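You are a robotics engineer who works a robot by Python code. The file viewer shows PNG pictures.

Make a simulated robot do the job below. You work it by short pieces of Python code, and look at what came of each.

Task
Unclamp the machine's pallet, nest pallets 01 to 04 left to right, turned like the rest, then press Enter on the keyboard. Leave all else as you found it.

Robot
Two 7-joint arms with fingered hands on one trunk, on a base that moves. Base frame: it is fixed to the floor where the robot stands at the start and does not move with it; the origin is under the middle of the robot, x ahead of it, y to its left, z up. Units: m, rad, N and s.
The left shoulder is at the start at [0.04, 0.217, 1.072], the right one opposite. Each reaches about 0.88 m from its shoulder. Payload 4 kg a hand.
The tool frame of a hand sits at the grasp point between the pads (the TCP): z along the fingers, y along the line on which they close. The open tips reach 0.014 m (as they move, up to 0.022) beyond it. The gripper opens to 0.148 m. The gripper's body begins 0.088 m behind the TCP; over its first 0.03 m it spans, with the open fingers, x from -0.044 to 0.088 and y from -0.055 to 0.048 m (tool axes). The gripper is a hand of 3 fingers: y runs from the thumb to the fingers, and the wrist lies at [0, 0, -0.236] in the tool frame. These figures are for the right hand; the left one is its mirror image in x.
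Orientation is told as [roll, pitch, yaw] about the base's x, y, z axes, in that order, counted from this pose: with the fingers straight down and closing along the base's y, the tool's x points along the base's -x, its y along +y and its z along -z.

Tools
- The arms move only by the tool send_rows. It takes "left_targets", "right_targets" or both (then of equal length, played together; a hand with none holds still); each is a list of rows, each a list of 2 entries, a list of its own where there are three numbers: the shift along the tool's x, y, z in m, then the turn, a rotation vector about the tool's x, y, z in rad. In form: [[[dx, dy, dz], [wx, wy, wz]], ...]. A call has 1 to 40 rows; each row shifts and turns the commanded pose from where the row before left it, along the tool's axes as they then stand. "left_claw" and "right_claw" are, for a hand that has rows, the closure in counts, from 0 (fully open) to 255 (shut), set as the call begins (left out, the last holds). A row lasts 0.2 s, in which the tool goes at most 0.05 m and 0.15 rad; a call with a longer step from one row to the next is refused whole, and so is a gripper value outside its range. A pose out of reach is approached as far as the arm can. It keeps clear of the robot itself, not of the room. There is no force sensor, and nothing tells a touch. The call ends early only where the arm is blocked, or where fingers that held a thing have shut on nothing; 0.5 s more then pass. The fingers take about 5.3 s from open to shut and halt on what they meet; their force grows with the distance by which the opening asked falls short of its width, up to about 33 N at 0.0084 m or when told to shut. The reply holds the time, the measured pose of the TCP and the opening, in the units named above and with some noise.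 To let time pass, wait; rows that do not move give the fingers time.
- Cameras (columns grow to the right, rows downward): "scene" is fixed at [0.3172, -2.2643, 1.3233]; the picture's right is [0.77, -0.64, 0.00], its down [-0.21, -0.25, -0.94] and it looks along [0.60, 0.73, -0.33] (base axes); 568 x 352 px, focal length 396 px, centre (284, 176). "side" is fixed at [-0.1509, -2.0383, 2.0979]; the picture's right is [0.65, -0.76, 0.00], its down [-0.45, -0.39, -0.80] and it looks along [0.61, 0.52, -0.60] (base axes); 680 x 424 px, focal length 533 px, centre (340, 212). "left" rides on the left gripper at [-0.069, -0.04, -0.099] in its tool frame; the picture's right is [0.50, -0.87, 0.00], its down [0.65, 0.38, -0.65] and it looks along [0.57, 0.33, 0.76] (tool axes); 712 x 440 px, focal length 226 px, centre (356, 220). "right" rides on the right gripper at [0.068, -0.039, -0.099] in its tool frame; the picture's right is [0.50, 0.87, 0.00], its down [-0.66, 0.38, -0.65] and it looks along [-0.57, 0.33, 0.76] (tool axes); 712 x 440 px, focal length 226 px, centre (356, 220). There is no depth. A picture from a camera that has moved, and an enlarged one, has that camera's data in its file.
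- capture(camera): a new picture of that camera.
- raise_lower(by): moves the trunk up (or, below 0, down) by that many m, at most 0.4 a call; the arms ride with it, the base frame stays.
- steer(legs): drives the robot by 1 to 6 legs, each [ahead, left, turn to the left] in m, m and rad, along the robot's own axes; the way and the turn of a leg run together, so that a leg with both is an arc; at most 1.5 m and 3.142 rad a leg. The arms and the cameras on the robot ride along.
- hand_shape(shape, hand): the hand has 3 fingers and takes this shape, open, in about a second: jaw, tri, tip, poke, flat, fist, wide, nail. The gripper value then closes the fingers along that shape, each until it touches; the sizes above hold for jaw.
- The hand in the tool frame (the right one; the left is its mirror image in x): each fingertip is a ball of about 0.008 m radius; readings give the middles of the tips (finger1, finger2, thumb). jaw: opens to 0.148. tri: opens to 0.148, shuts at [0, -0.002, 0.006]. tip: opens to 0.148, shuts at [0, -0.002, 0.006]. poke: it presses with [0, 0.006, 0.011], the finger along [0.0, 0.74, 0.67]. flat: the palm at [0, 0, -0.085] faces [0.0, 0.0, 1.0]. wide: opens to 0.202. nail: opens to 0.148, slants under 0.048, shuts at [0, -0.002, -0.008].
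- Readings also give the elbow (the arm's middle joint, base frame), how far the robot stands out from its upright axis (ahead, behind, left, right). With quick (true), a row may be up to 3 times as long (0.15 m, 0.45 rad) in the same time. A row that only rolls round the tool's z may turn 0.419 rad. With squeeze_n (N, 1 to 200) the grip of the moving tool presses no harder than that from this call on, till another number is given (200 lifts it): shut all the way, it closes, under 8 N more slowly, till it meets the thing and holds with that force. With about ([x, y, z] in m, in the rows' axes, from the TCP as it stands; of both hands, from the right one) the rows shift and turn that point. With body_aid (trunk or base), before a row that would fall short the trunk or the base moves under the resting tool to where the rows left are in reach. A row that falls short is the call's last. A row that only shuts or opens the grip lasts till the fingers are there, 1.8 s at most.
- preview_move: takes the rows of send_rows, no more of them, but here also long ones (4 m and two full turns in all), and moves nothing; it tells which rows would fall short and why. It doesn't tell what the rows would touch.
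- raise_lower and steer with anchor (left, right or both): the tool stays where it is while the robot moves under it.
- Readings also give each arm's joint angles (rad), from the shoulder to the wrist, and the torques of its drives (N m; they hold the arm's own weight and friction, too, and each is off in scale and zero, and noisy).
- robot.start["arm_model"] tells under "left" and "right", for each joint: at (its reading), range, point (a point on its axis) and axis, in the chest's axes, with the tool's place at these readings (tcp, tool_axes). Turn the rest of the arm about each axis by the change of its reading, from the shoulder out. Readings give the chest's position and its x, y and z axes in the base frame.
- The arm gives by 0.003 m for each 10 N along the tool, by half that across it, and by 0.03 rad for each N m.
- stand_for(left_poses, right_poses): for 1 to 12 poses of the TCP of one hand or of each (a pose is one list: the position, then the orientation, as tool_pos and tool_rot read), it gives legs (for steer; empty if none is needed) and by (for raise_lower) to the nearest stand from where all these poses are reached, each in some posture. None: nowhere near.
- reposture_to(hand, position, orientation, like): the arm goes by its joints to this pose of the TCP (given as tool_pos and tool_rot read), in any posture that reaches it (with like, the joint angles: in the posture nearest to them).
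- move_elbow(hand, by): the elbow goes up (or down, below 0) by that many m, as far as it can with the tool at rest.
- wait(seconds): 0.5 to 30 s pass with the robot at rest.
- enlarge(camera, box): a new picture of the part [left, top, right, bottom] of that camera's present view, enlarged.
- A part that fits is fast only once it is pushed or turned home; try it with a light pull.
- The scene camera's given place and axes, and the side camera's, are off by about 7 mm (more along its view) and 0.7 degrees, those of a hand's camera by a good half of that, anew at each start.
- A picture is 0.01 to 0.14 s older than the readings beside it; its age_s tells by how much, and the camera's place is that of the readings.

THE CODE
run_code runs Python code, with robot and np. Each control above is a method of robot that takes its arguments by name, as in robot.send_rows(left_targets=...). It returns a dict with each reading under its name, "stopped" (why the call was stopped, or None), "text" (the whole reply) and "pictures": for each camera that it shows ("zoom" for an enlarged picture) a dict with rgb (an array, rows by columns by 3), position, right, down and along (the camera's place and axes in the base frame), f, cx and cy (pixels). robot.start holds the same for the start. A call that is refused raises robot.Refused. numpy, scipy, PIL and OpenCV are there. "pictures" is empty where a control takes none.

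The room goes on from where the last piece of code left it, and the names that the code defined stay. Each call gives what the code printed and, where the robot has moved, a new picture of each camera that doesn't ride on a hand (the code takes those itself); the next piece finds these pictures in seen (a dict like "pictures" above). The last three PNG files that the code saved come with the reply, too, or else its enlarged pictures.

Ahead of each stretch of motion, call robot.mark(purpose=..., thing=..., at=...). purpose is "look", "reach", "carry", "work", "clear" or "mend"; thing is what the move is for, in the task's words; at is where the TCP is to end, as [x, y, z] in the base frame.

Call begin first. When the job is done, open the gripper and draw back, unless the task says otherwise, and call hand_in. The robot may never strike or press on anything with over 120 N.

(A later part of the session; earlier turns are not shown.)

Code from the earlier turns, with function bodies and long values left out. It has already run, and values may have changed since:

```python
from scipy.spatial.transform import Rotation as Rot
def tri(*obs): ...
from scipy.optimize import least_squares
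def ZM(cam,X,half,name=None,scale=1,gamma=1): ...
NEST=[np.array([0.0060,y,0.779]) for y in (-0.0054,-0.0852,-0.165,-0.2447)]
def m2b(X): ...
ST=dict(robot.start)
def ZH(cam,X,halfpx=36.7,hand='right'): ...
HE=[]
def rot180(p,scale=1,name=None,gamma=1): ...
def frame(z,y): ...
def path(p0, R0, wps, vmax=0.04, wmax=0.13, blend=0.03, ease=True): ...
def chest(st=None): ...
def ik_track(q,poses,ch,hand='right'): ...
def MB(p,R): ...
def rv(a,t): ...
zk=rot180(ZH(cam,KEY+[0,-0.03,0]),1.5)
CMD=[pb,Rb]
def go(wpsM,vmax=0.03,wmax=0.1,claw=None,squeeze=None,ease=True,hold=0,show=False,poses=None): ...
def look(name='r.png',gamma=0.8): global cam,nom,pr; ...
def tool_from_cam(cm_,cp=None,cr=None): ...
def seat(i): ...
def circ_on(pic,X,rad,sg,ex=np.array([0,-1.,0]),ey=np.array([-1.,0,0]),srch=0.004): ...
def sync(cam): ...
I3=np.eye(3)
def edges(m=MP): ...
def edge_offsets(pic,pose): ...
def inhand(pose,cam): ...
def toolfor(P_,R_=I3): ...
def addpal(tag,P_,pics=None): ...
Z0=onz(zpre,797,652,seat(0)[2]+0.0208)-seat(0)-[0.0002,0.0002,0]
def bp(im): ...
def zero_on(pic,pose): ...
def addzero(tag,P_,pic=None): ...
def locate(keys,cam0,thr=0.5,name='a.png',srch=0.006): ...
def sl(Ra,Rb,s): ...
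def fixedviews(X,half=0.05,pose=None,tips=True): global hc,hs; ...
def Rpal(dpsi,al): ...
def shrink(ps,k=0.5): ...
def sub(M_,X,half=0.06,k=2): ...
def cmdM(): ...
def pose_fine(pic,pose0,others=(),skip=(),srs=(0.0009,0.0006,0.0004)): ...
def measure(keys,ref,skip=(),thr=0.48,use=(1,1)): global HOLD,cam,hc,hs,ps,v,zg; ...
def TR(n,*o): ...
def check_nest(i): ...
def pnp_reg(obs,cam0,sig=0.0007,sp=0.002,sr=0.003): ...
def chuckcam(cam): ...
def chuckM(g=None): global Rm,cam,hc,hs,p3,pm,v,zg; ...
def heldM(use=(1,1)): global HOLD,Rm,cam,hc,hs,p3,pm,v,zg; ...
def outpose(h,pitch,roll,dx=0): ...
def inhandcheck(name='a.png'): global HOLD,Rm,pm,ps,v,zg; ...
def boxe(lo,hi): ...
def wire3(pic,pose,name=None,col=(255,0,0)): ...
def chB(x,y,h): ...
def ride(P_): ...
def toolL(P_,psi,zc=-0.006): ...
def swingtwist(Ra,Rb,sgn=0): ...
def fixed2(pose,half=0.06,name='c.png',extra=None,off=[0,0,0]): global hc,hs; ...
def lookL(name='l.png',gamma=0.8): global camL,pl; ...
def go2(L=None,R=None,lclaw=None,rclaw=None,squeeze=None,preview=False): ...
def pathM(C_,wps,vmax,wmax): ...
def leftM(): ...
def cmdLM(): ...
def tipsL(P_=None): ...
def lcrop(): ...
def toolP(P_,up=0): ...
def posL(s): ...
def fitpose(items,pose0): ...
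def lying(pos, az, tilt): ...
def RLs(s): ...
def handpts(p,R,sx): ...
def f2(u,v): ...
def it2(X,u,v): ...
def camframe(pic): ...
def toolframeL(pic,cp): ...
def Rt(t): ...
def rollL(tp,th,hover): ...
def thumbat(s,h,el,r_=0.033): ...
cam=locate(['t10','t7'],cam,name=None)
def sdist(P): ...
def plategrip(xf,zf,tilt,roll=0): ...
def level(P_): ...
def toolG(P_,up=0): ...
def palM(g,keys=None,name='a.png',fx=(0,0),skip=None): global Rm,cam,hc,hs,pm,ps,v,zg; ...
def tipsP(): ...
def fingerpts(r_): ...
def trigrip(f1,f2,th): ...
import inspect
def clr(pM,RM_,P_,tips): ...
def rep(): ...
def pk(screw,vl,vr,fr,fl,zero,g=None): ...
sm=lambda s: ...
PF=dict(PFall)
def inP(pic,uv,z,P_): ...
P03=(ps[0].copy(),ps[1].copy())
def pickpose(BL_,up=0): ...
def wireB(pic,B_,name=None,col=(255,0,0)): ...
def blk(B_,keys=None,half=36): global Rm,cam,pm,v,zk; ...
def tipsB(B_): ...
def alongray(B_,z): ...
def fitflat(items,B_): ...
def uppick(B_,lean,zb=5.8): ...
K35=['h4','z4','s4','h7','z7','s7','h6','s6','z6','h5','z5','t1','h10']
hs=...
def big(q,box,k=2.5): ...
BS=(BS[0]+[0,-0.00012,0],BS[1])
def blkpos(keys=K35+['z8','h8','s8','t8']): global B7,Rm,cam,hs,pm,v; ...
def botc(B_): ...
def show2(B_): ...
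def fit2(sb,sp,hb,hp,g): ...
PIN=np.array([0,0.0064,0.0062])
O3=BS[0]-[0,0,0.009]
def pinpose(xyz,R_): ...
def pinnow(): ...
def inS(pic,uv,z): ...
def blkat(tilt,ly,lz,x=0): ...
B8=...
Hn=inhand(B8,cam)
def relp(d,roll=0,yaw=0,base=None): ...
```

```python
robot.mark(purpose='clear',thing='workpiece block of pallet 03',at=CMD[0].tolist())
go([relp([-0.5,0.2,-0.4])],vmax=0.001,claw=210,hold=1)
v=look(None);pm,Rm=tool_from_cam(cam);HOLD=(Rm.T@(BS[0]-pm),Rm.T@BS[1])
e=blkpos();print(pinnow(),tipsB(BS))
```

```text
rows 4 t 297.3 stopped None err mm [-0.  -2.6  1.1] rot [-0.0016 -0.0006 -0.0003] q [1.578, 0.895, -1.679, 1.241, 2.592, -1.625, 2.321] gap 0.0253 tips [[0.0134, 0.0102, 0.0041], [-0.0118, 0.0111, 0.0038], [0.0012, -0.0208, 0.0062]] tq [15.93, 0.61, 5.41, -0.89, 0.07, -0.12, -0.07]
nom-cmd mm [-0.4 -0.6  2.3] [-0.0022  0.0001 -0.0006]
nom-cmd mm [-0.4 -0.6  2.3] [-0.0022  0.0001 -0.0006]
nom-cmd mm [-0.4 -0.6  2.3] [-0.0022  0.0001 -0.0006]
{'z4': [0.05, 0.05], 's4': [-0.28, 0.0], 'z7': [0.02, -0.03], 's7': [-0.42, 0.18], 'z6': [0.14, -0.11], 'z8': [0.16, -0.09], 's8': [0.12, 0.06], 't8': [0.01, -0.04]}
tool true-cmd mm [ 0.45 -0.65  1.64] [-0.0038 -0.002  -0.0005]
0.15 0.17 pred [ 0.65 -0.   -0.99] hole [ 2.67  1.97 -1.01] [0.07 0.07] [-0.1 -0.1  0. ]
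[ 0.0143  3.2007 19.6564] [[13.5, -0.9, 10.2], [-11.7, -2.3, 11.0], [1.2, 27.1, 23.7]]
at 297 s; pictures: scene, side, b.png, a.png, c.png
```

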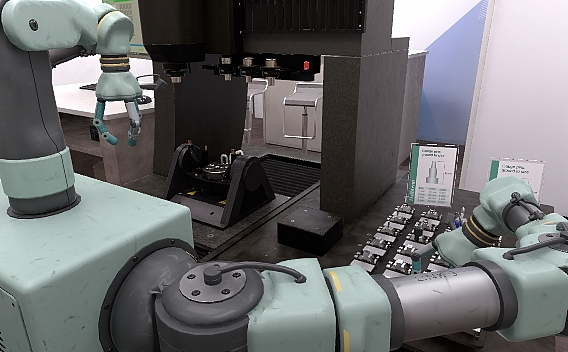

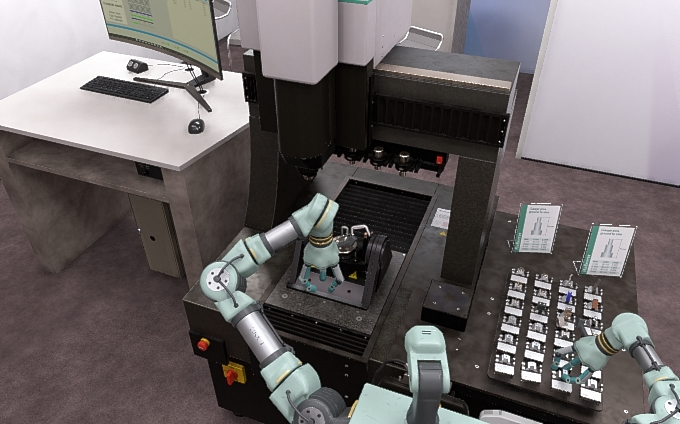

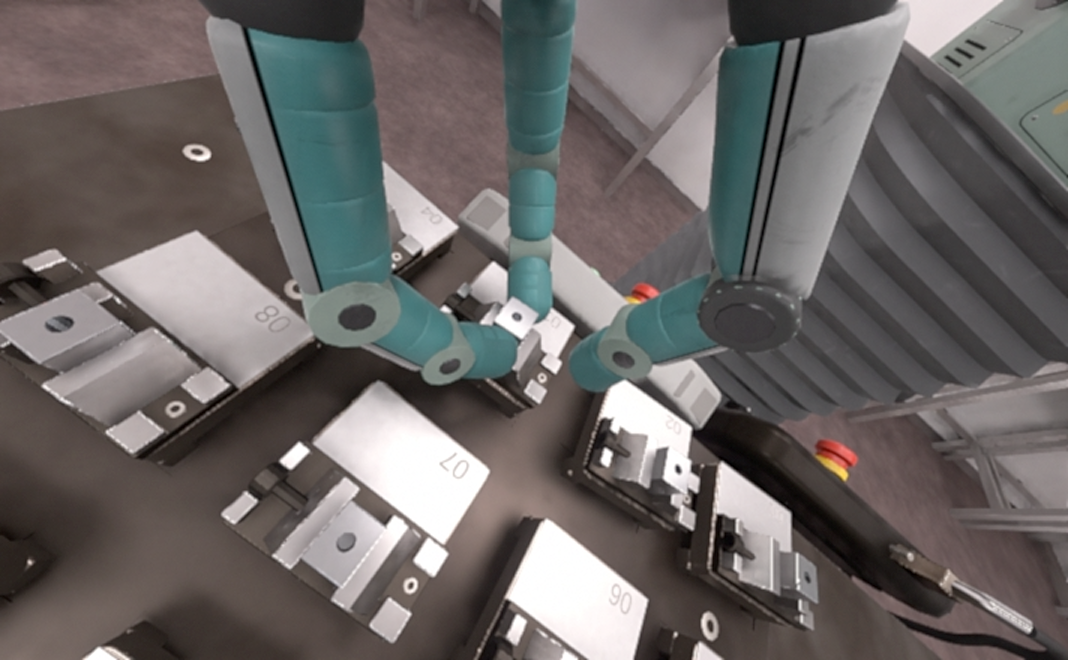

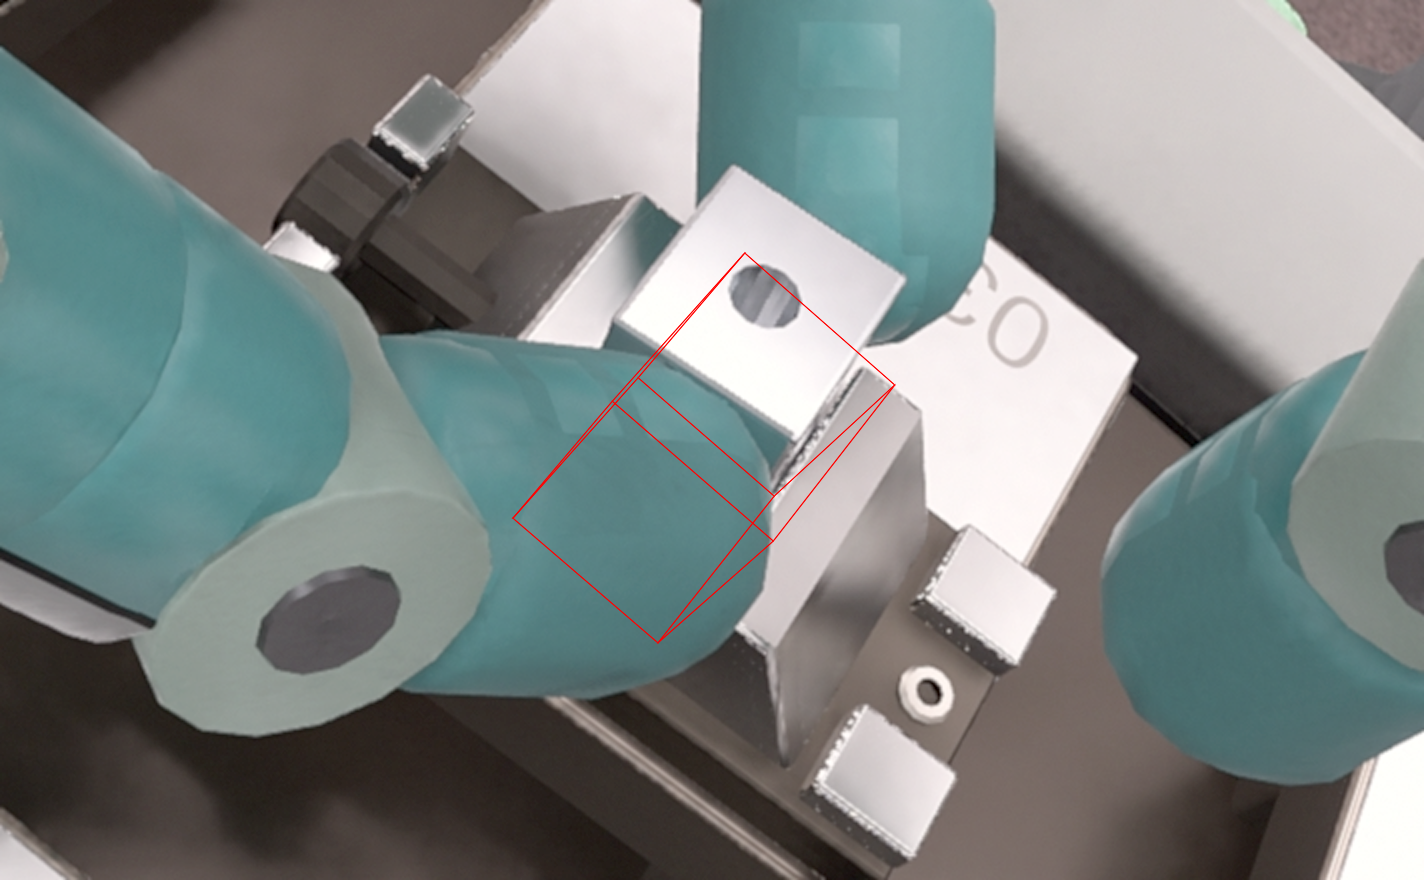

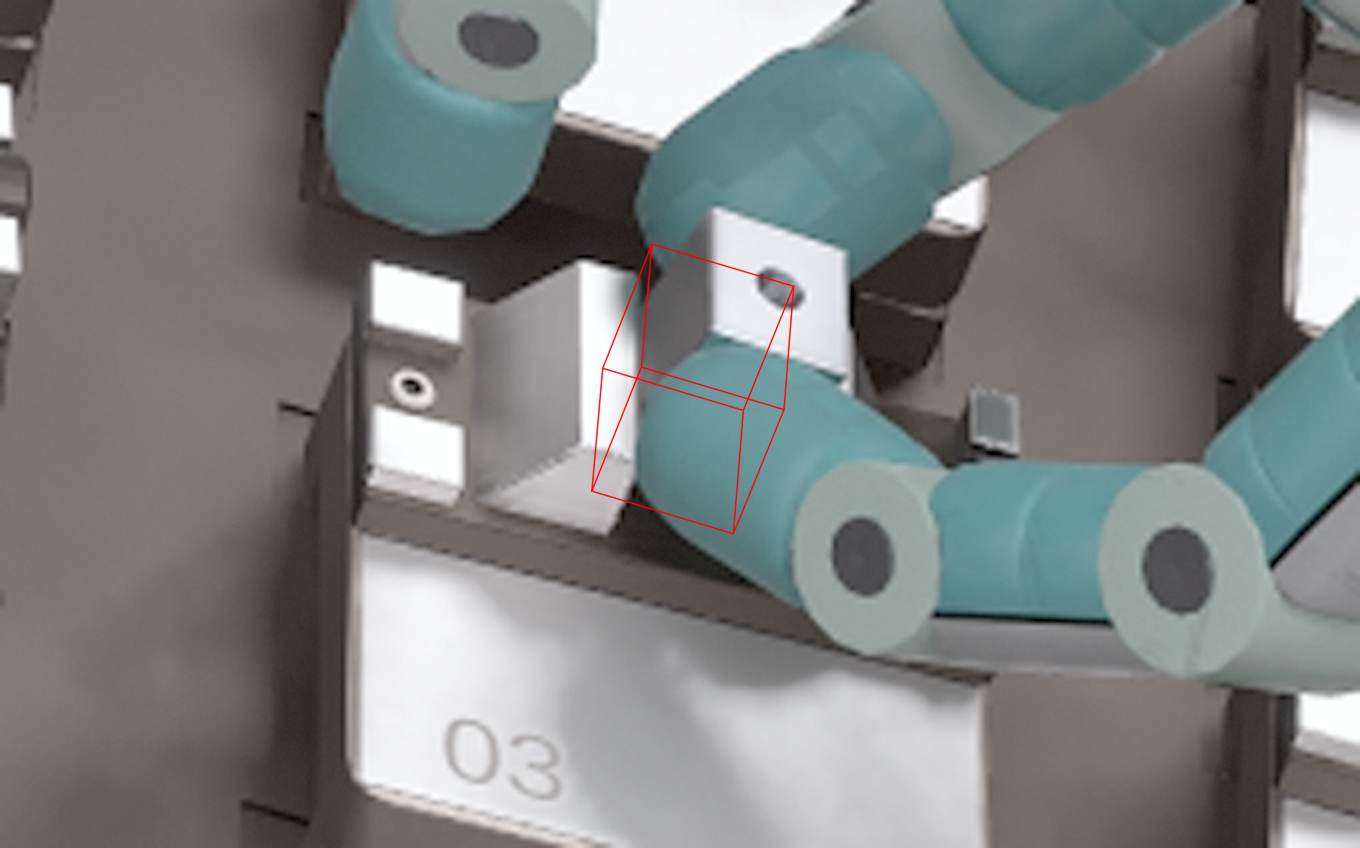

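```python
print(ST['text'])
B8=fitpose([(zk,(-7,-6,9),(733,163)),(zk,(7,-6,9),(614,319)),(zk,(7,6,9),(792,443)),(zk,(-7,6,9),(908,279)),(zk,(0,0,9),(766,296)),(hs,(0,0,9),(781,288)),(hs,(0,0,9),(781,288)),(hs,(7,6,9),(713,205)),(hs,(7,-6,9),(849,254)),(hs,(-7,6,9),(712,332))],B7)
print((B8[0]-BS[0])*1000,np.degrees(Rot.from_matrix(B8[1]@BS[1].T).as_rotvec()),tipsB(B8));botc(B8)
g3=fitpose([(zk,(13.7,23.1,26.5),(926,694)),(hs,(13.7,23.1,26.5),(411,388)),(zk,(-19.7,16.4,20.8),(1017,334)),(hs,(-19.7,16.4,20.8),(472,752)),(zk,(6.8,-25.2,32.6),(424,120)),(hs,(21.2,-25.2,32.6),(993,421))],P03)
print((g3[0]-seat(2))*1000,np.degrees(Rot.from_matrix(g3[1]).as_rotvec()))
r=robot.capture(camera='right');print({k:r[k] for k in r if 'finger' in k or k=='t'})
zq=rot180(ZH(cam,O3+[0,-0.002,0.02],60),2,'b.png',0.9)
hs2=ZM('scene',O3+[0,0,0.02],0.04,'c.png',2.4,0.8)
```

```text
t: 297.3
left_tool_pos: [0.5915, -1.3466, 1.0957]
left_tool_rot: [0.001, 0.005, 0.153]
left_finger_gap: 0.0367
left_shape: jaw
left_fingertips: [[-0.0222, 0.0129, 0.0061], [0.022, 0.0135, 0.0055], [-0.0008, -0.0267, 0.0058]]
left_joint angles: [2.419, 1.042, -1.854, 1.794, -2.023, 2.482, -1.936]
left_joint torques: [10.27, -6.48, 8.0, -2.85, 0.06, -0.03, 0.16]
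left_elbow: [0.3473, -1.2595, 1.2231]
right_tool_pos: [0.9655, -1.9162, 0.8379]
right_tool_rot: [-0.503, -0.04, -2.8]
right_finger_gap: 0.0253
right_shape: jaw
right_fingertips: [[0.0134, 0.0102, 0.0041], [-0.0118, 0.0111, 0.0038], [0.0012, -0.0208, 0.0062]]
right_joint angles: [1.578, 0.895, -1.679, 1.241, 2.592, -1.625, 2.321]
right_joint torques: [15.93, 0.61, 5.41, -0.89, 0.07, -0.12, -0.07]
right_elbow: [0.7713, -2.1729, 1.0739]
right joints allow a turn about the tool's z of: [0.873, -6.109]
trunk travel left (down, up): [-0.242, 0.264]
robot x, y, heading: [0.3404, -1.8102, 0.335]
stands out: [0.657, 0.276, 0.591, 0.549]
chest position: [0.3427, -1.8083, 1.0723]
chest axes: [[0.9457, 0.3251, -0.004], [-0.3251, 0.9457, -0.0004], [0.0036, 0.0016, 1.0]]
res [ 1. -1. -7. -1.  1. -1. -0. -1. -3.  1. -1.  3. -1.  3. -1. -2. -1. -3. -1. -2.]
[ 0.5659 -2.2538  6.2079] [ 8.0519 -0.7908  3.2737] [[13.0, 1.2, 3.6], [-12.2, 1.3, 4.8], [2.5, 31.4, 13.2]]
bottom corners rel. slot floor [[7.3, 5.34, 7.25], [8.0, -6.52, 5.57], [-6.67, 4.55, 7.02], [-5.98, -7.31, 5.34]]
res [ 1.  1. -0.  1. -1. -1. -0. -1.  1.  1.  4.  0.]
[ 0.0321 -2.506  -0.1164] [-0.2962  0.2763  3.1423]
{}
at 297 s; pictures: b.png, c.png
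```

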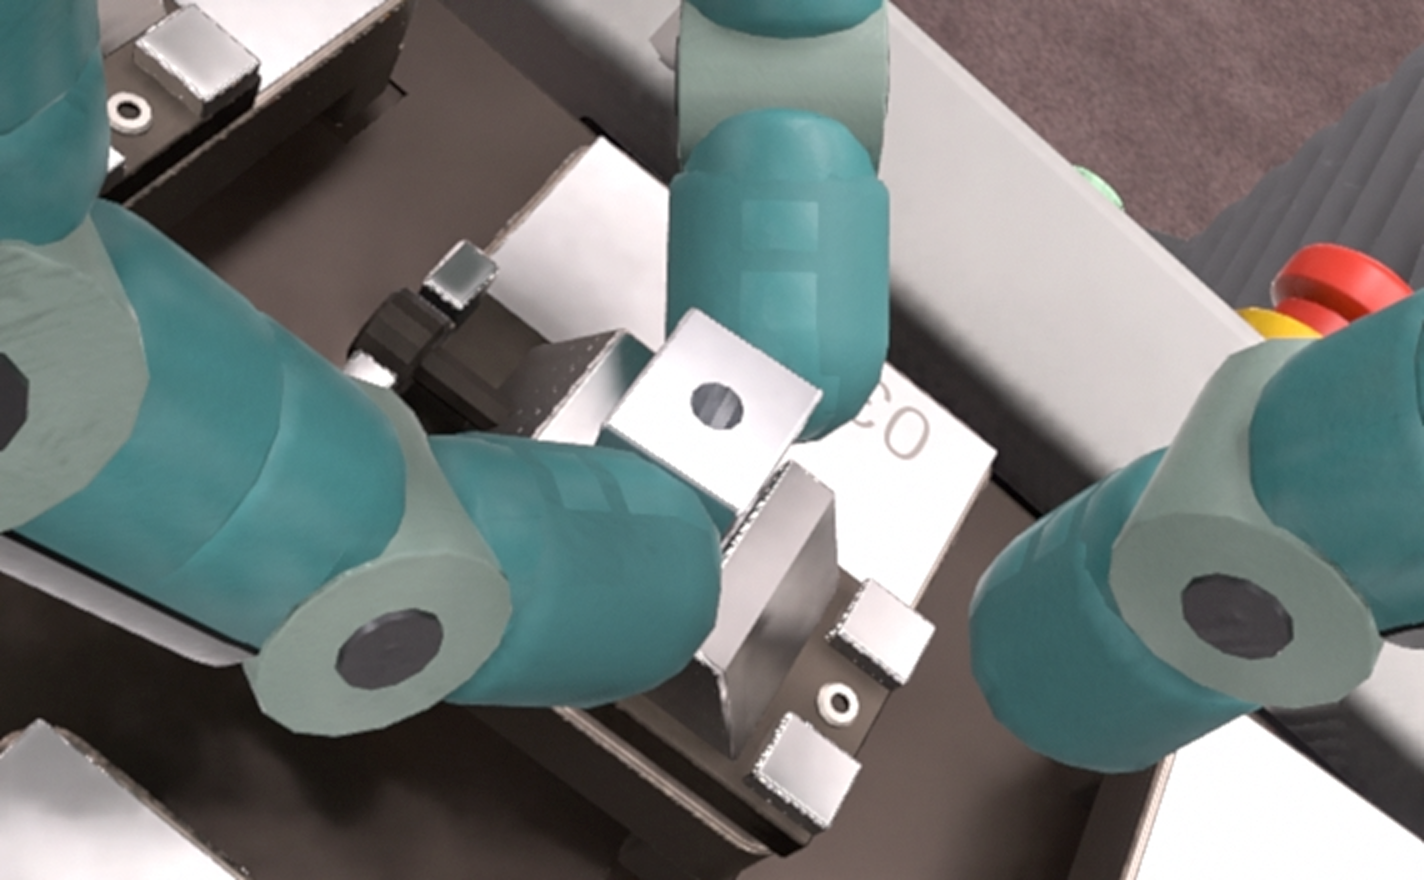

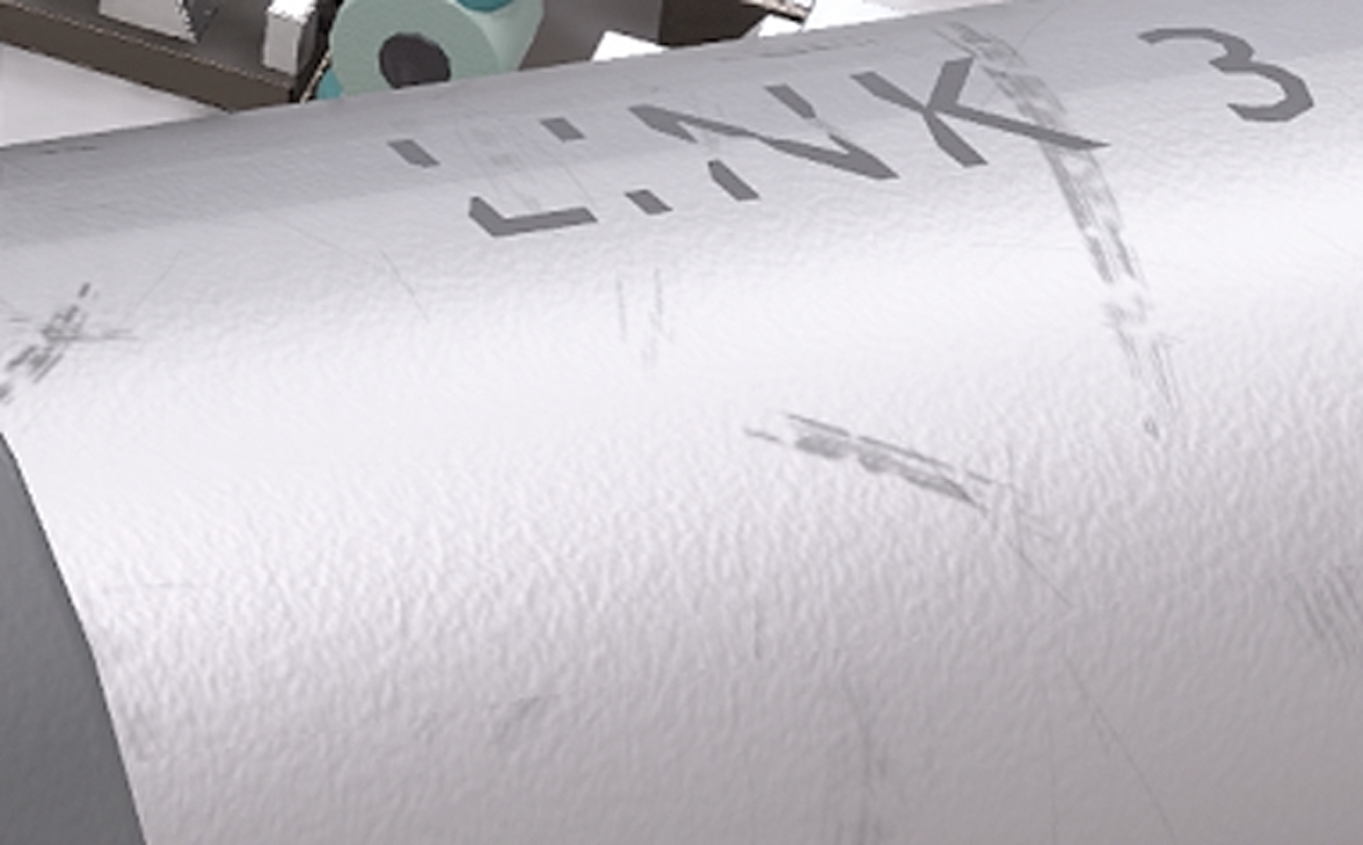

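```python
HOLD=inhand(B8,cam)
robot.mark(purpose='mend',thing='workpiece block of pallet 03',at=CMD[0].tolist())
go([relp([0,1.7,0.3])],vmax=0.001,hold=8)
e=blkpos();print(pinnow(),tipsB(BS))
```

```text
rows 12 t 299.8 stopped None err mm [-1.4 -3.9  0.2] rot [-0.0016  0.0014 -0.0003] q [1.578, 0.895, -1.679, 1.246, 2.588, -1.621, 2.323] gap 0.0258 tips [[0.0183, 0.0114, 0.0054], [-0.0176, 0.011, 0.0058], [0.0012, -0.0208, 0.0062]] tq [16.63, 0.51, 6.44, -0.08, 0.47, 0.22, -0.03]
nom-cmd mm [-0.4 -2.7 -0.2] [-0.0025  0.0029  0.0022]
nom-cmd mm [-0.4 -2.7 -0.2] [-0.0025  0.0029  0.0022]
{'z4': [0.03, 0.01], 's4': [-0.31, -0.01], 'z7': [0.03, -0.05], 's7': [-0.4, 0.16], 'z6': [0.13, -0.11], 'z8': [0.17, -0.06], 's8': [0.12, 0.11], 't8': [0.02, -0.05]}
tool true-cmd mm [-0.04 -1.56  0.27] [-0.0043 -0.0002  0.0001]
0.08 0.06 pred [ 0.06 -1.47  5.14] hole [ 2.11 -2.3   4.87] [1.21 1.21] [ 8.  -0.7  3.3]
[-0.4904  3.9888 18.5891] [[17.8, -0.4, 7.2], [-18.1, -0.6, 8.4], [0.7, 27.9, 22.6]]
at 300 s; pictures: scene, side, b.png, a.png, c.png
```

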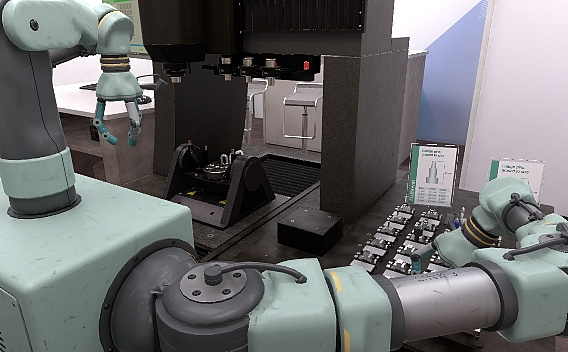

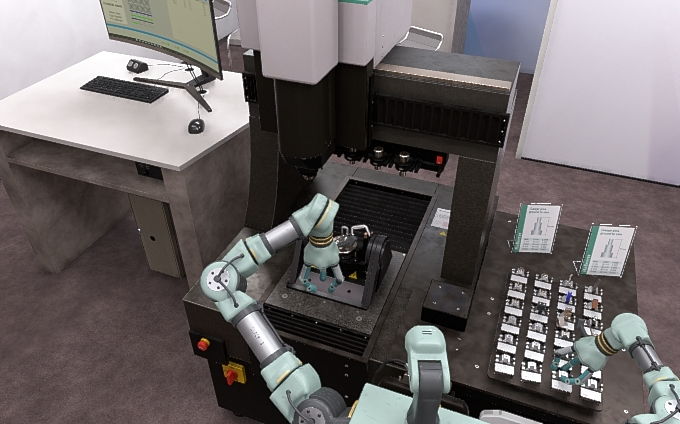

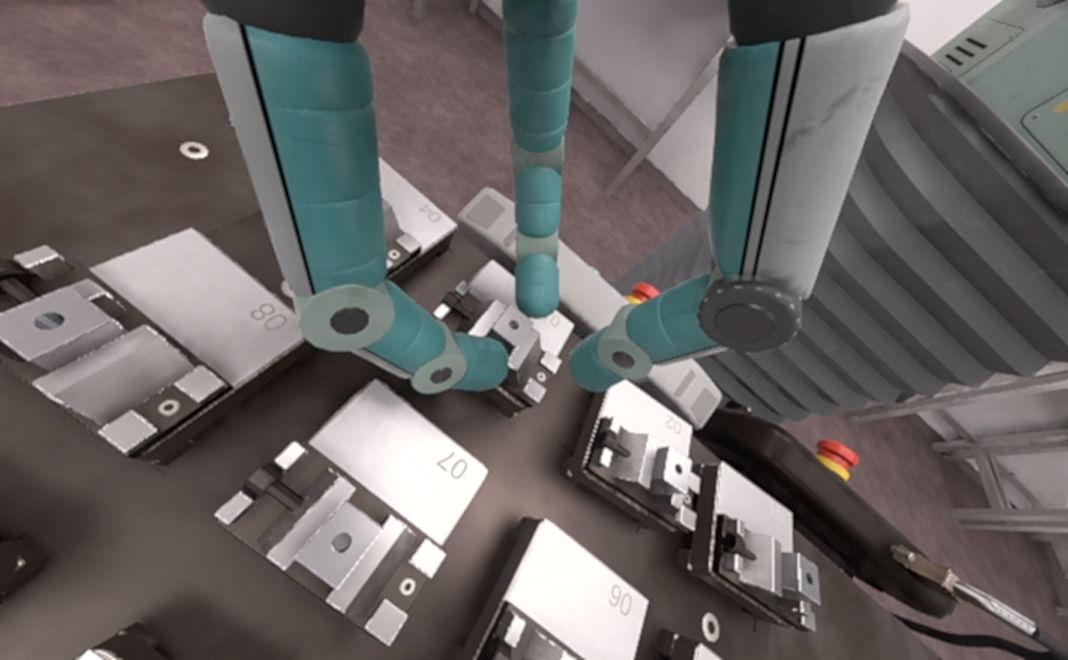

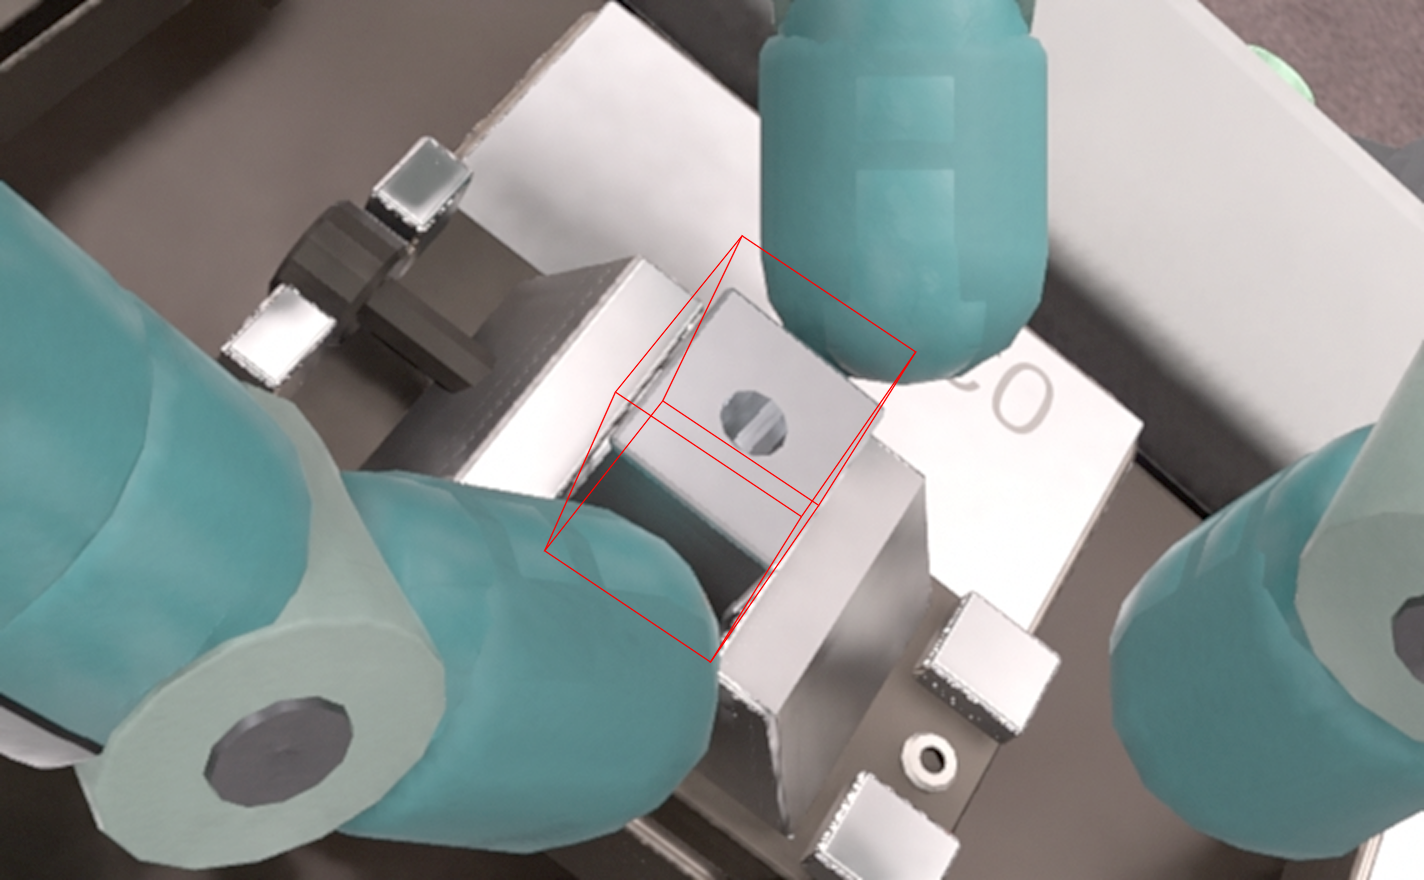

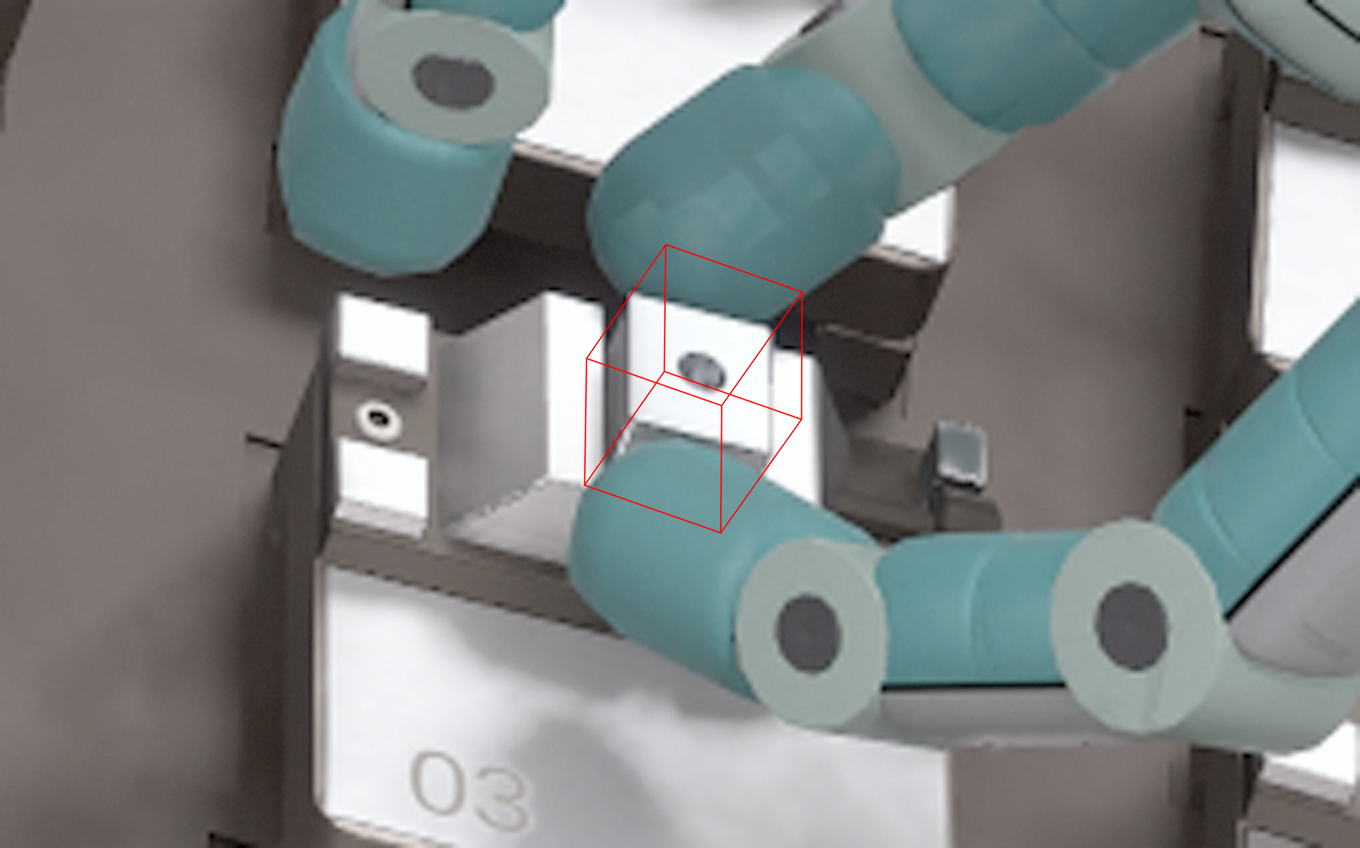

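```python
Xh,e_=tri((hs,702,371),(zk,754,423));print('hole in 03',((Xh-g3[0])@g3[1]*1000).round(2),e_)
for h_ in HE:
    st=h_['st'] if isinstance(h_,dict) and 'st' in h_ else None
    if st and st.get('right_shape')=='poke': print(st['right_fingertips'])
sync(cam)
robot.mark(purpose='clear',thing='workpiece block of pallet 03',at=m2b(pm+[0,0,0.04]).tolist())
go([(pm+[0,0,0.018],Rm,0.008),(pm+[-0.02,-0.01,0.06],rv([0,0,1],0.35)@rv([1,0,0],-0.2)@Rm,0.02)],wmax=0.12)
def palS(i,g=None,name=None):
    # pallet pose on the tray from the side camera: screw and printed zero
    g=(seat(i),I3) if g is None else g
    q=ZM('side',seat(i)+[0,0,0.02],0.045,None,2,0.7)
    A_,sa,_,_=circ_on(q,g[0]+g[1]@PF['screw'][0],0.002,1,srch=0.004);Y,sz=zero_on(q,g)
    Hh,sh,_,_=circ_on(q,g[0]+g[1]@PF['hole'][0],0.0021,-1,srch=0.004)
    return q,(A_,sa),(Y,sz),(Hh,sh)
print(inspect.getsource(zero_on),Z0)
A1=ZM('side',seat(1)+[0,0,0.02],0.085,None,2,0.6)
w_=wire3(wire3(wire3(A1,(seat(0),I3)),(seat(2),I3)),(seat(1),I3),'c.png')
v=look('b.png')
```

```text
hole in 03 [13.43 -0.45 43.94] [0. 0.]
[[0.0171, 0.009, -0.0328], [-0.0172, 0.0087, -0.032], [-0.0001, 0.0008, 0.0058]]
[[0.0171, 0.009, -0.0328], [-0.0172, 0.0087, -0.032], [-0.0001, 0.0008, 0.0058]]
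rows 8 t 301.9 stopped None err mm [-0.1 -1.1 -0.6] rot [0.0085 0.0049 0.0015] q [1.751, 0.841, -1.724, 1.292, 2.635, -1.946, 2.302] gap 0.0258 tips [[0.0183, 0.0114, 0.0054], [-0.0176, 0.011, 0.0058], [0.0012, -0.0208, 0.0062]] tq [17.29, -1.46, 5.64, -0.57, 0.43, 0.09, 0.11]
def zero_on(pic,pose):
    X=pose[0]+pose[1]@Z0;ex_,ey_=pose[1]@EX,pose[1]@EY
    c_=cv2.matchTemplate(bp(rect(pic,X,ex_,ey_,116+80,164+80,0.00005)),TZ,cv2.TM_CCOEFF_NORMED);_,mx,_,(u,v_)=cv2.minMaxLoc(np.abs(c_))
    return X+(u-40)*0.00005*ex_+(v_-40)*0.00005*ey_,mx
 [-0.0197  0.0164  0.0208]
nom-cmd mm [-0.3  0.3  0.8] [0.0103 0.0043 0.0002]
at 302 s; pictures: scene, side, c.png, b.png
```

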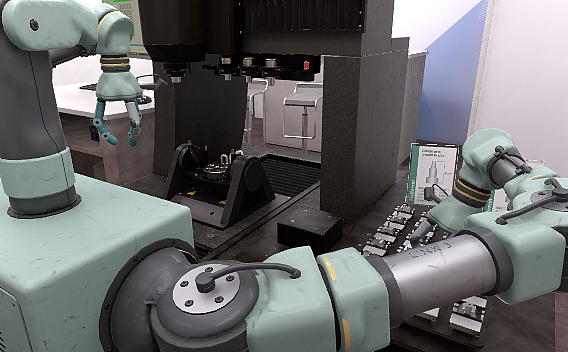

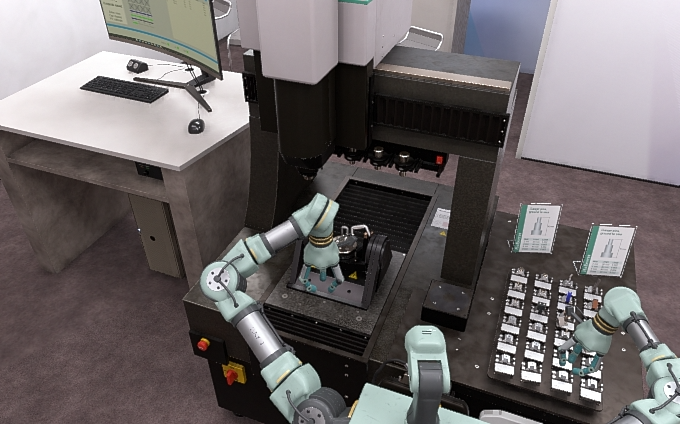

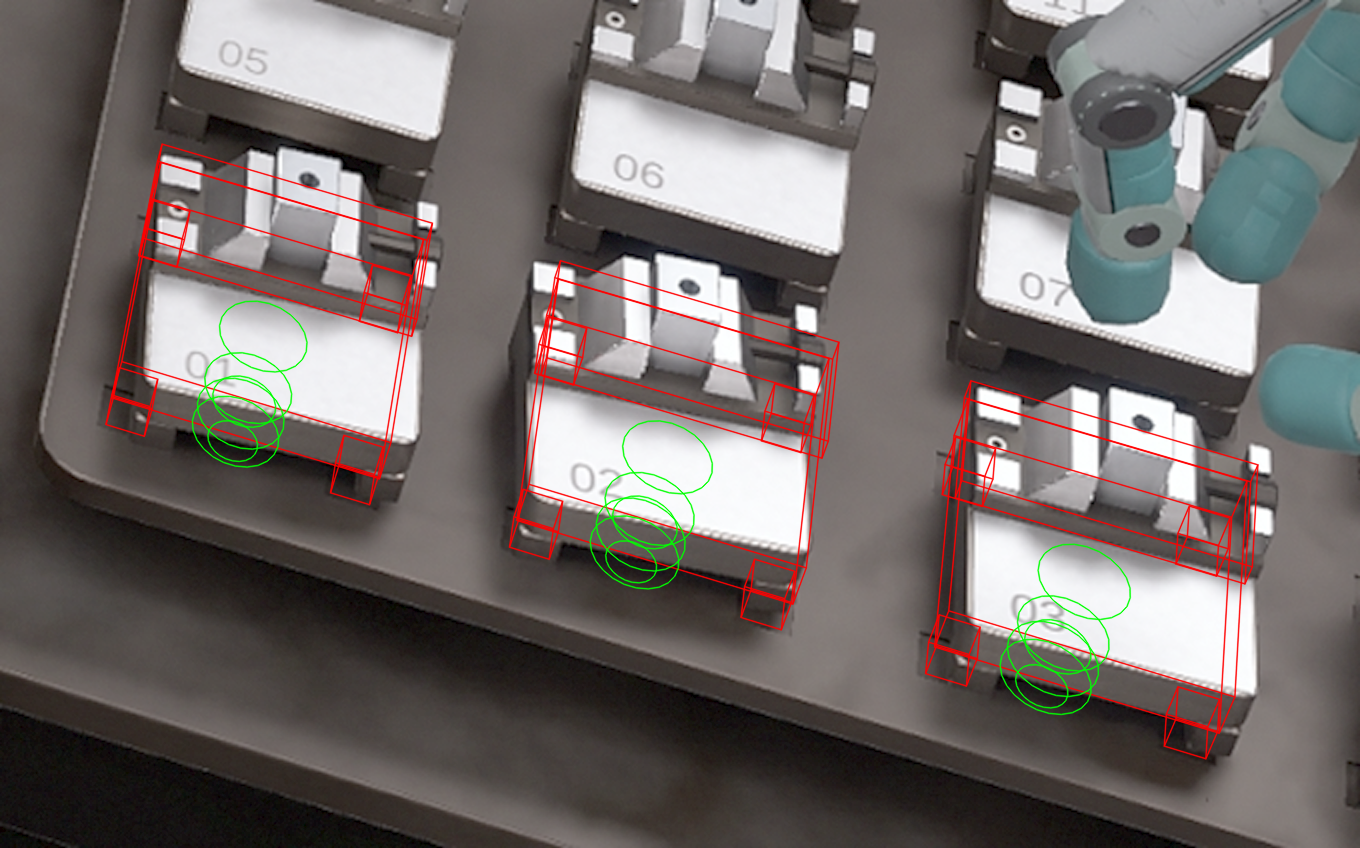

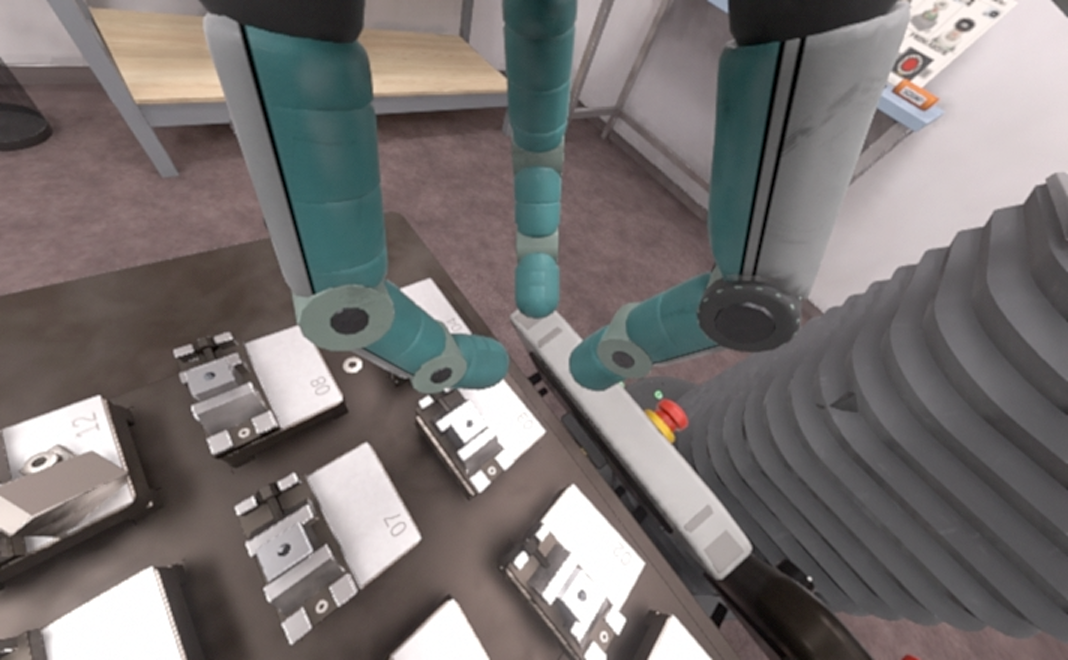

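```python
def planar(x,i): return seat(i)+[x[0]/1000,x[1]/1000,0],rv([0,0,1],np.radians(x[2]))
def palS(i,x0,extra=()):
    q=ZM('side',seat(i)+[0,0,0.02],0.045,None,2,0.7);x=np.array(x0,float)
    for it in range(3):
        g=planar(x,i);obs=[]
        for pic in (q,)+tuple(extra):
            A_,sa,_,_=circ_on(pic,g[0]+g[1]@PF['screw'][0],0.002,1,srch=0.003)
            if sa>0.5: obs.append((PF['screw'][0]+[0.0002,-0.0001,0],A_,'s'))
            best=max((zero_on(pic,(g[0]+[0,dy,0],g[1])) for dy in ((-0.003,0,0.003) if it==0 else (0,))),key=lambda a:a[1])
            if best[1]>0.6: obs.append((Z0,best[0],'z'))
        if len(obs)==0: break
        s=least_squares(lambda y:np.r_[np.concatenate([(planar(y,i)[0]+planar(y,i)[1]@a-b)[:2]*1000 for a,b,_ in obs]),(y-np.array(x0))*0.01],x+1e-6);x=s.x
    print('pallet',i+1,x.round(2),[o[2] for o in obs],np.abs(s.fun[:-3]).max().round(2) if obs else None)
    return x,q
PX={0:[-1,-3,4.5],1:[0,2.7,6.5],2:[0,-2.5,3],3:[0,0,0]}
for i in range(4): PX[i],q=palS(i,PX[i])
print(NEST)
# untouched pallets for comparison
NEST0=NEST
NEST=list(NEST0)+[np.array(n_)+[0.08,0,0] for n_ in NEST0]
for i in (4,5): palS(i,[0,0,0])
NEST=NEST0
```

```text
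pallet 1 [-0.76 -2.54  5.07] ['s', 'z'] 0.1
pallet 2 [0.6  2.63 6.64] ['s', 'z'] 0.15
pallet 3 [-0.17 -2.36  3.14] ['s', 'z'] 0.0
pallet 4 [-0.17 -0.24 -0.21] ['s', 'z'] 0.04
[array([ 0.006 , -0.0054,  0.779 ]), array([ 0.006 , -0.0852,  0.779 ]), array([ 0.006, -0.165,  0.779]), array([ 0.006 , -0.2447,  0.779 ])]
pallet 5 [-0.26  0.5  -0.48] ['s', 'z'] 0.15
pallet 6 [0.11 0.28 0.02] ['s', 'z'] 0.14
at 302 s; pictures: 1417_zoom.png, 1418_zoom.png, 1419_zoom.png
```

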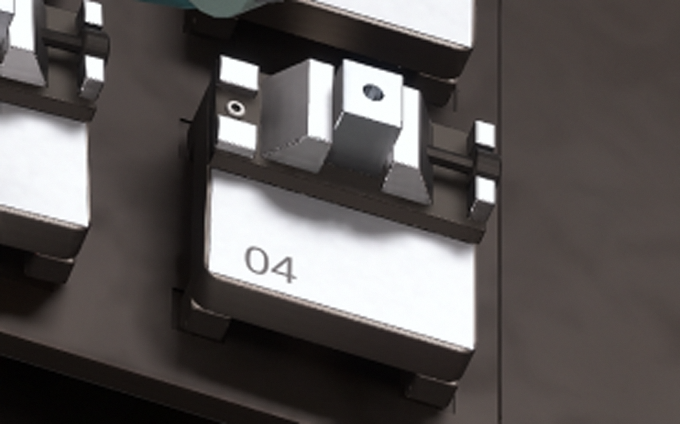

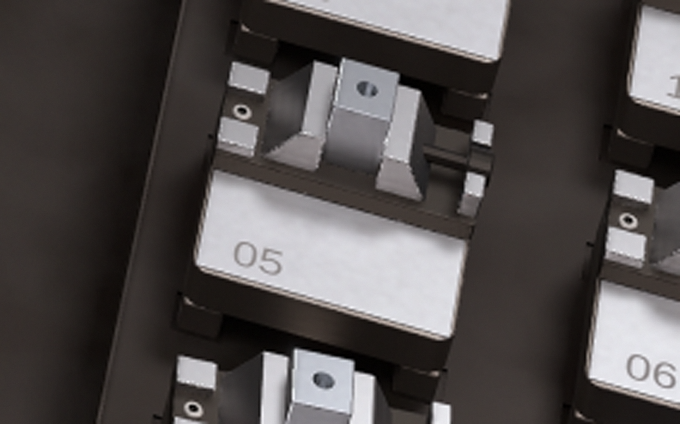

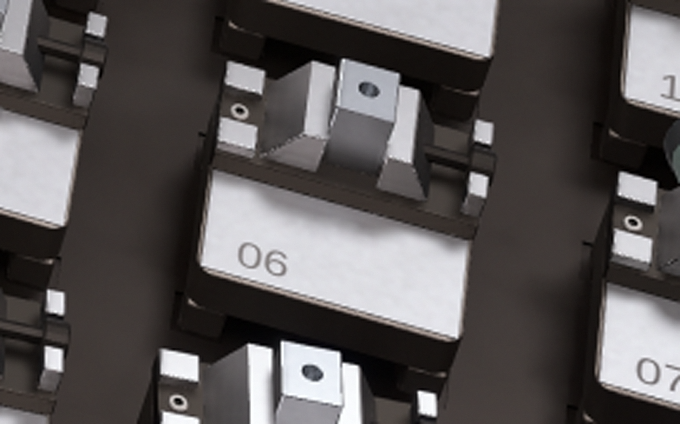

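```python
def pushx(x):
    vx,vy,w=-x[0],-x[1],-np.radians(x[2]);F_=np.zeros(2);M_=0
    for a in (22.35,-22.35):
        for b in (22.35,-22.35):
            u=np.array([vx-w*b,vy+w*a]);u=u/np.linalg.norm(u)*(1+0.25*np.sign(b*vy));F_+=u;M_+=a*u[1]-b*u[0]
    yc=-np.sign(vy)*26.5
    return (M_+yc*F_[0])/F_[1],F_[0]/abs(F_[1]),(vx-w*yc)
for i in range(3): print(i+1,np.round(pushx(PX[i]),2))
RP1=rv([0,-1,0],np.radians(3))@frame([0,0,-1],[0.5,-0.866,0]);print(RP1@[0.866,0.5,0])
F1=np.array([0.866*0.0448,0.5*0.0448,0.0058])
def f1at(X): return np.array(X)-RP1@F1,RP1
def ballat(i,x,xp,side,gap,z=15,hw=26.5):
    g=planar(x,i);return g[0]+g[1]@np.array([xp,side*(hw+8+gap),z])/1000
xp=pushx(PX[2])[0];X0_=ballat(2,PX[2],xp,-1,3.5)
wps=[f1at(X0_+[0,0,0.05]),f1at(X0_)+(0.012,)]
cam=locate(K35+['z8','h8','s8','t8'],cam,name=None);sync(cam)
pp=path(CMD[0],CMD[1],[MB(w[0],w[1])+tuple(w[2:]) for w in wps],0.02,0.1)
o=ik_track(ST['right_joint angles'],pp+[MB(*f1at(ballat(0,PX[0],-15,-1,3)))],chest());print(o[-2][0].round(2),o[-1][0].round(2))
tp=f1at(X0_);print('other tips',(tp[0]+tp[1]@(F1*[-1,1,1])).round(3),(tp[0]+tp[1]@[0,-0.0448,0.0058]).round(3))
hs=ZM('side',[-0.08,-0.15,0.77],0.1,'c.png',2,0.7)
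print([tri((v,*a),(hs,*b)) for a,b in []])
```

```text
1 [-48.78   0.42  -1.58]
2 [71.09 -0.49  2.47]
3 [-24.47   0.22  -1.28]
[ 0.9986 -0.      0.0523]
{'z4': [0.01, -0.01], 'z7': [0.07, -0.03], 's7': [-0.17, -0.04], 'z8': [0.15, 0.03], 's8': [-0.06, 0.05]}
tool true-cmd mm [-0.    0.6   0.43] [0.0095 0.004  0.0031]
[ 1.6   1.05 -1.72  1.83  2.03 -1.69  2.35] [ 1.63  0.69 -1.77  1.87  2.02 -1.66  2.73]
other tips [-0.084 -0.245  0.789] [-0.084 -0.168  0.789]
[]
at 302 s; pictures: c.png
```

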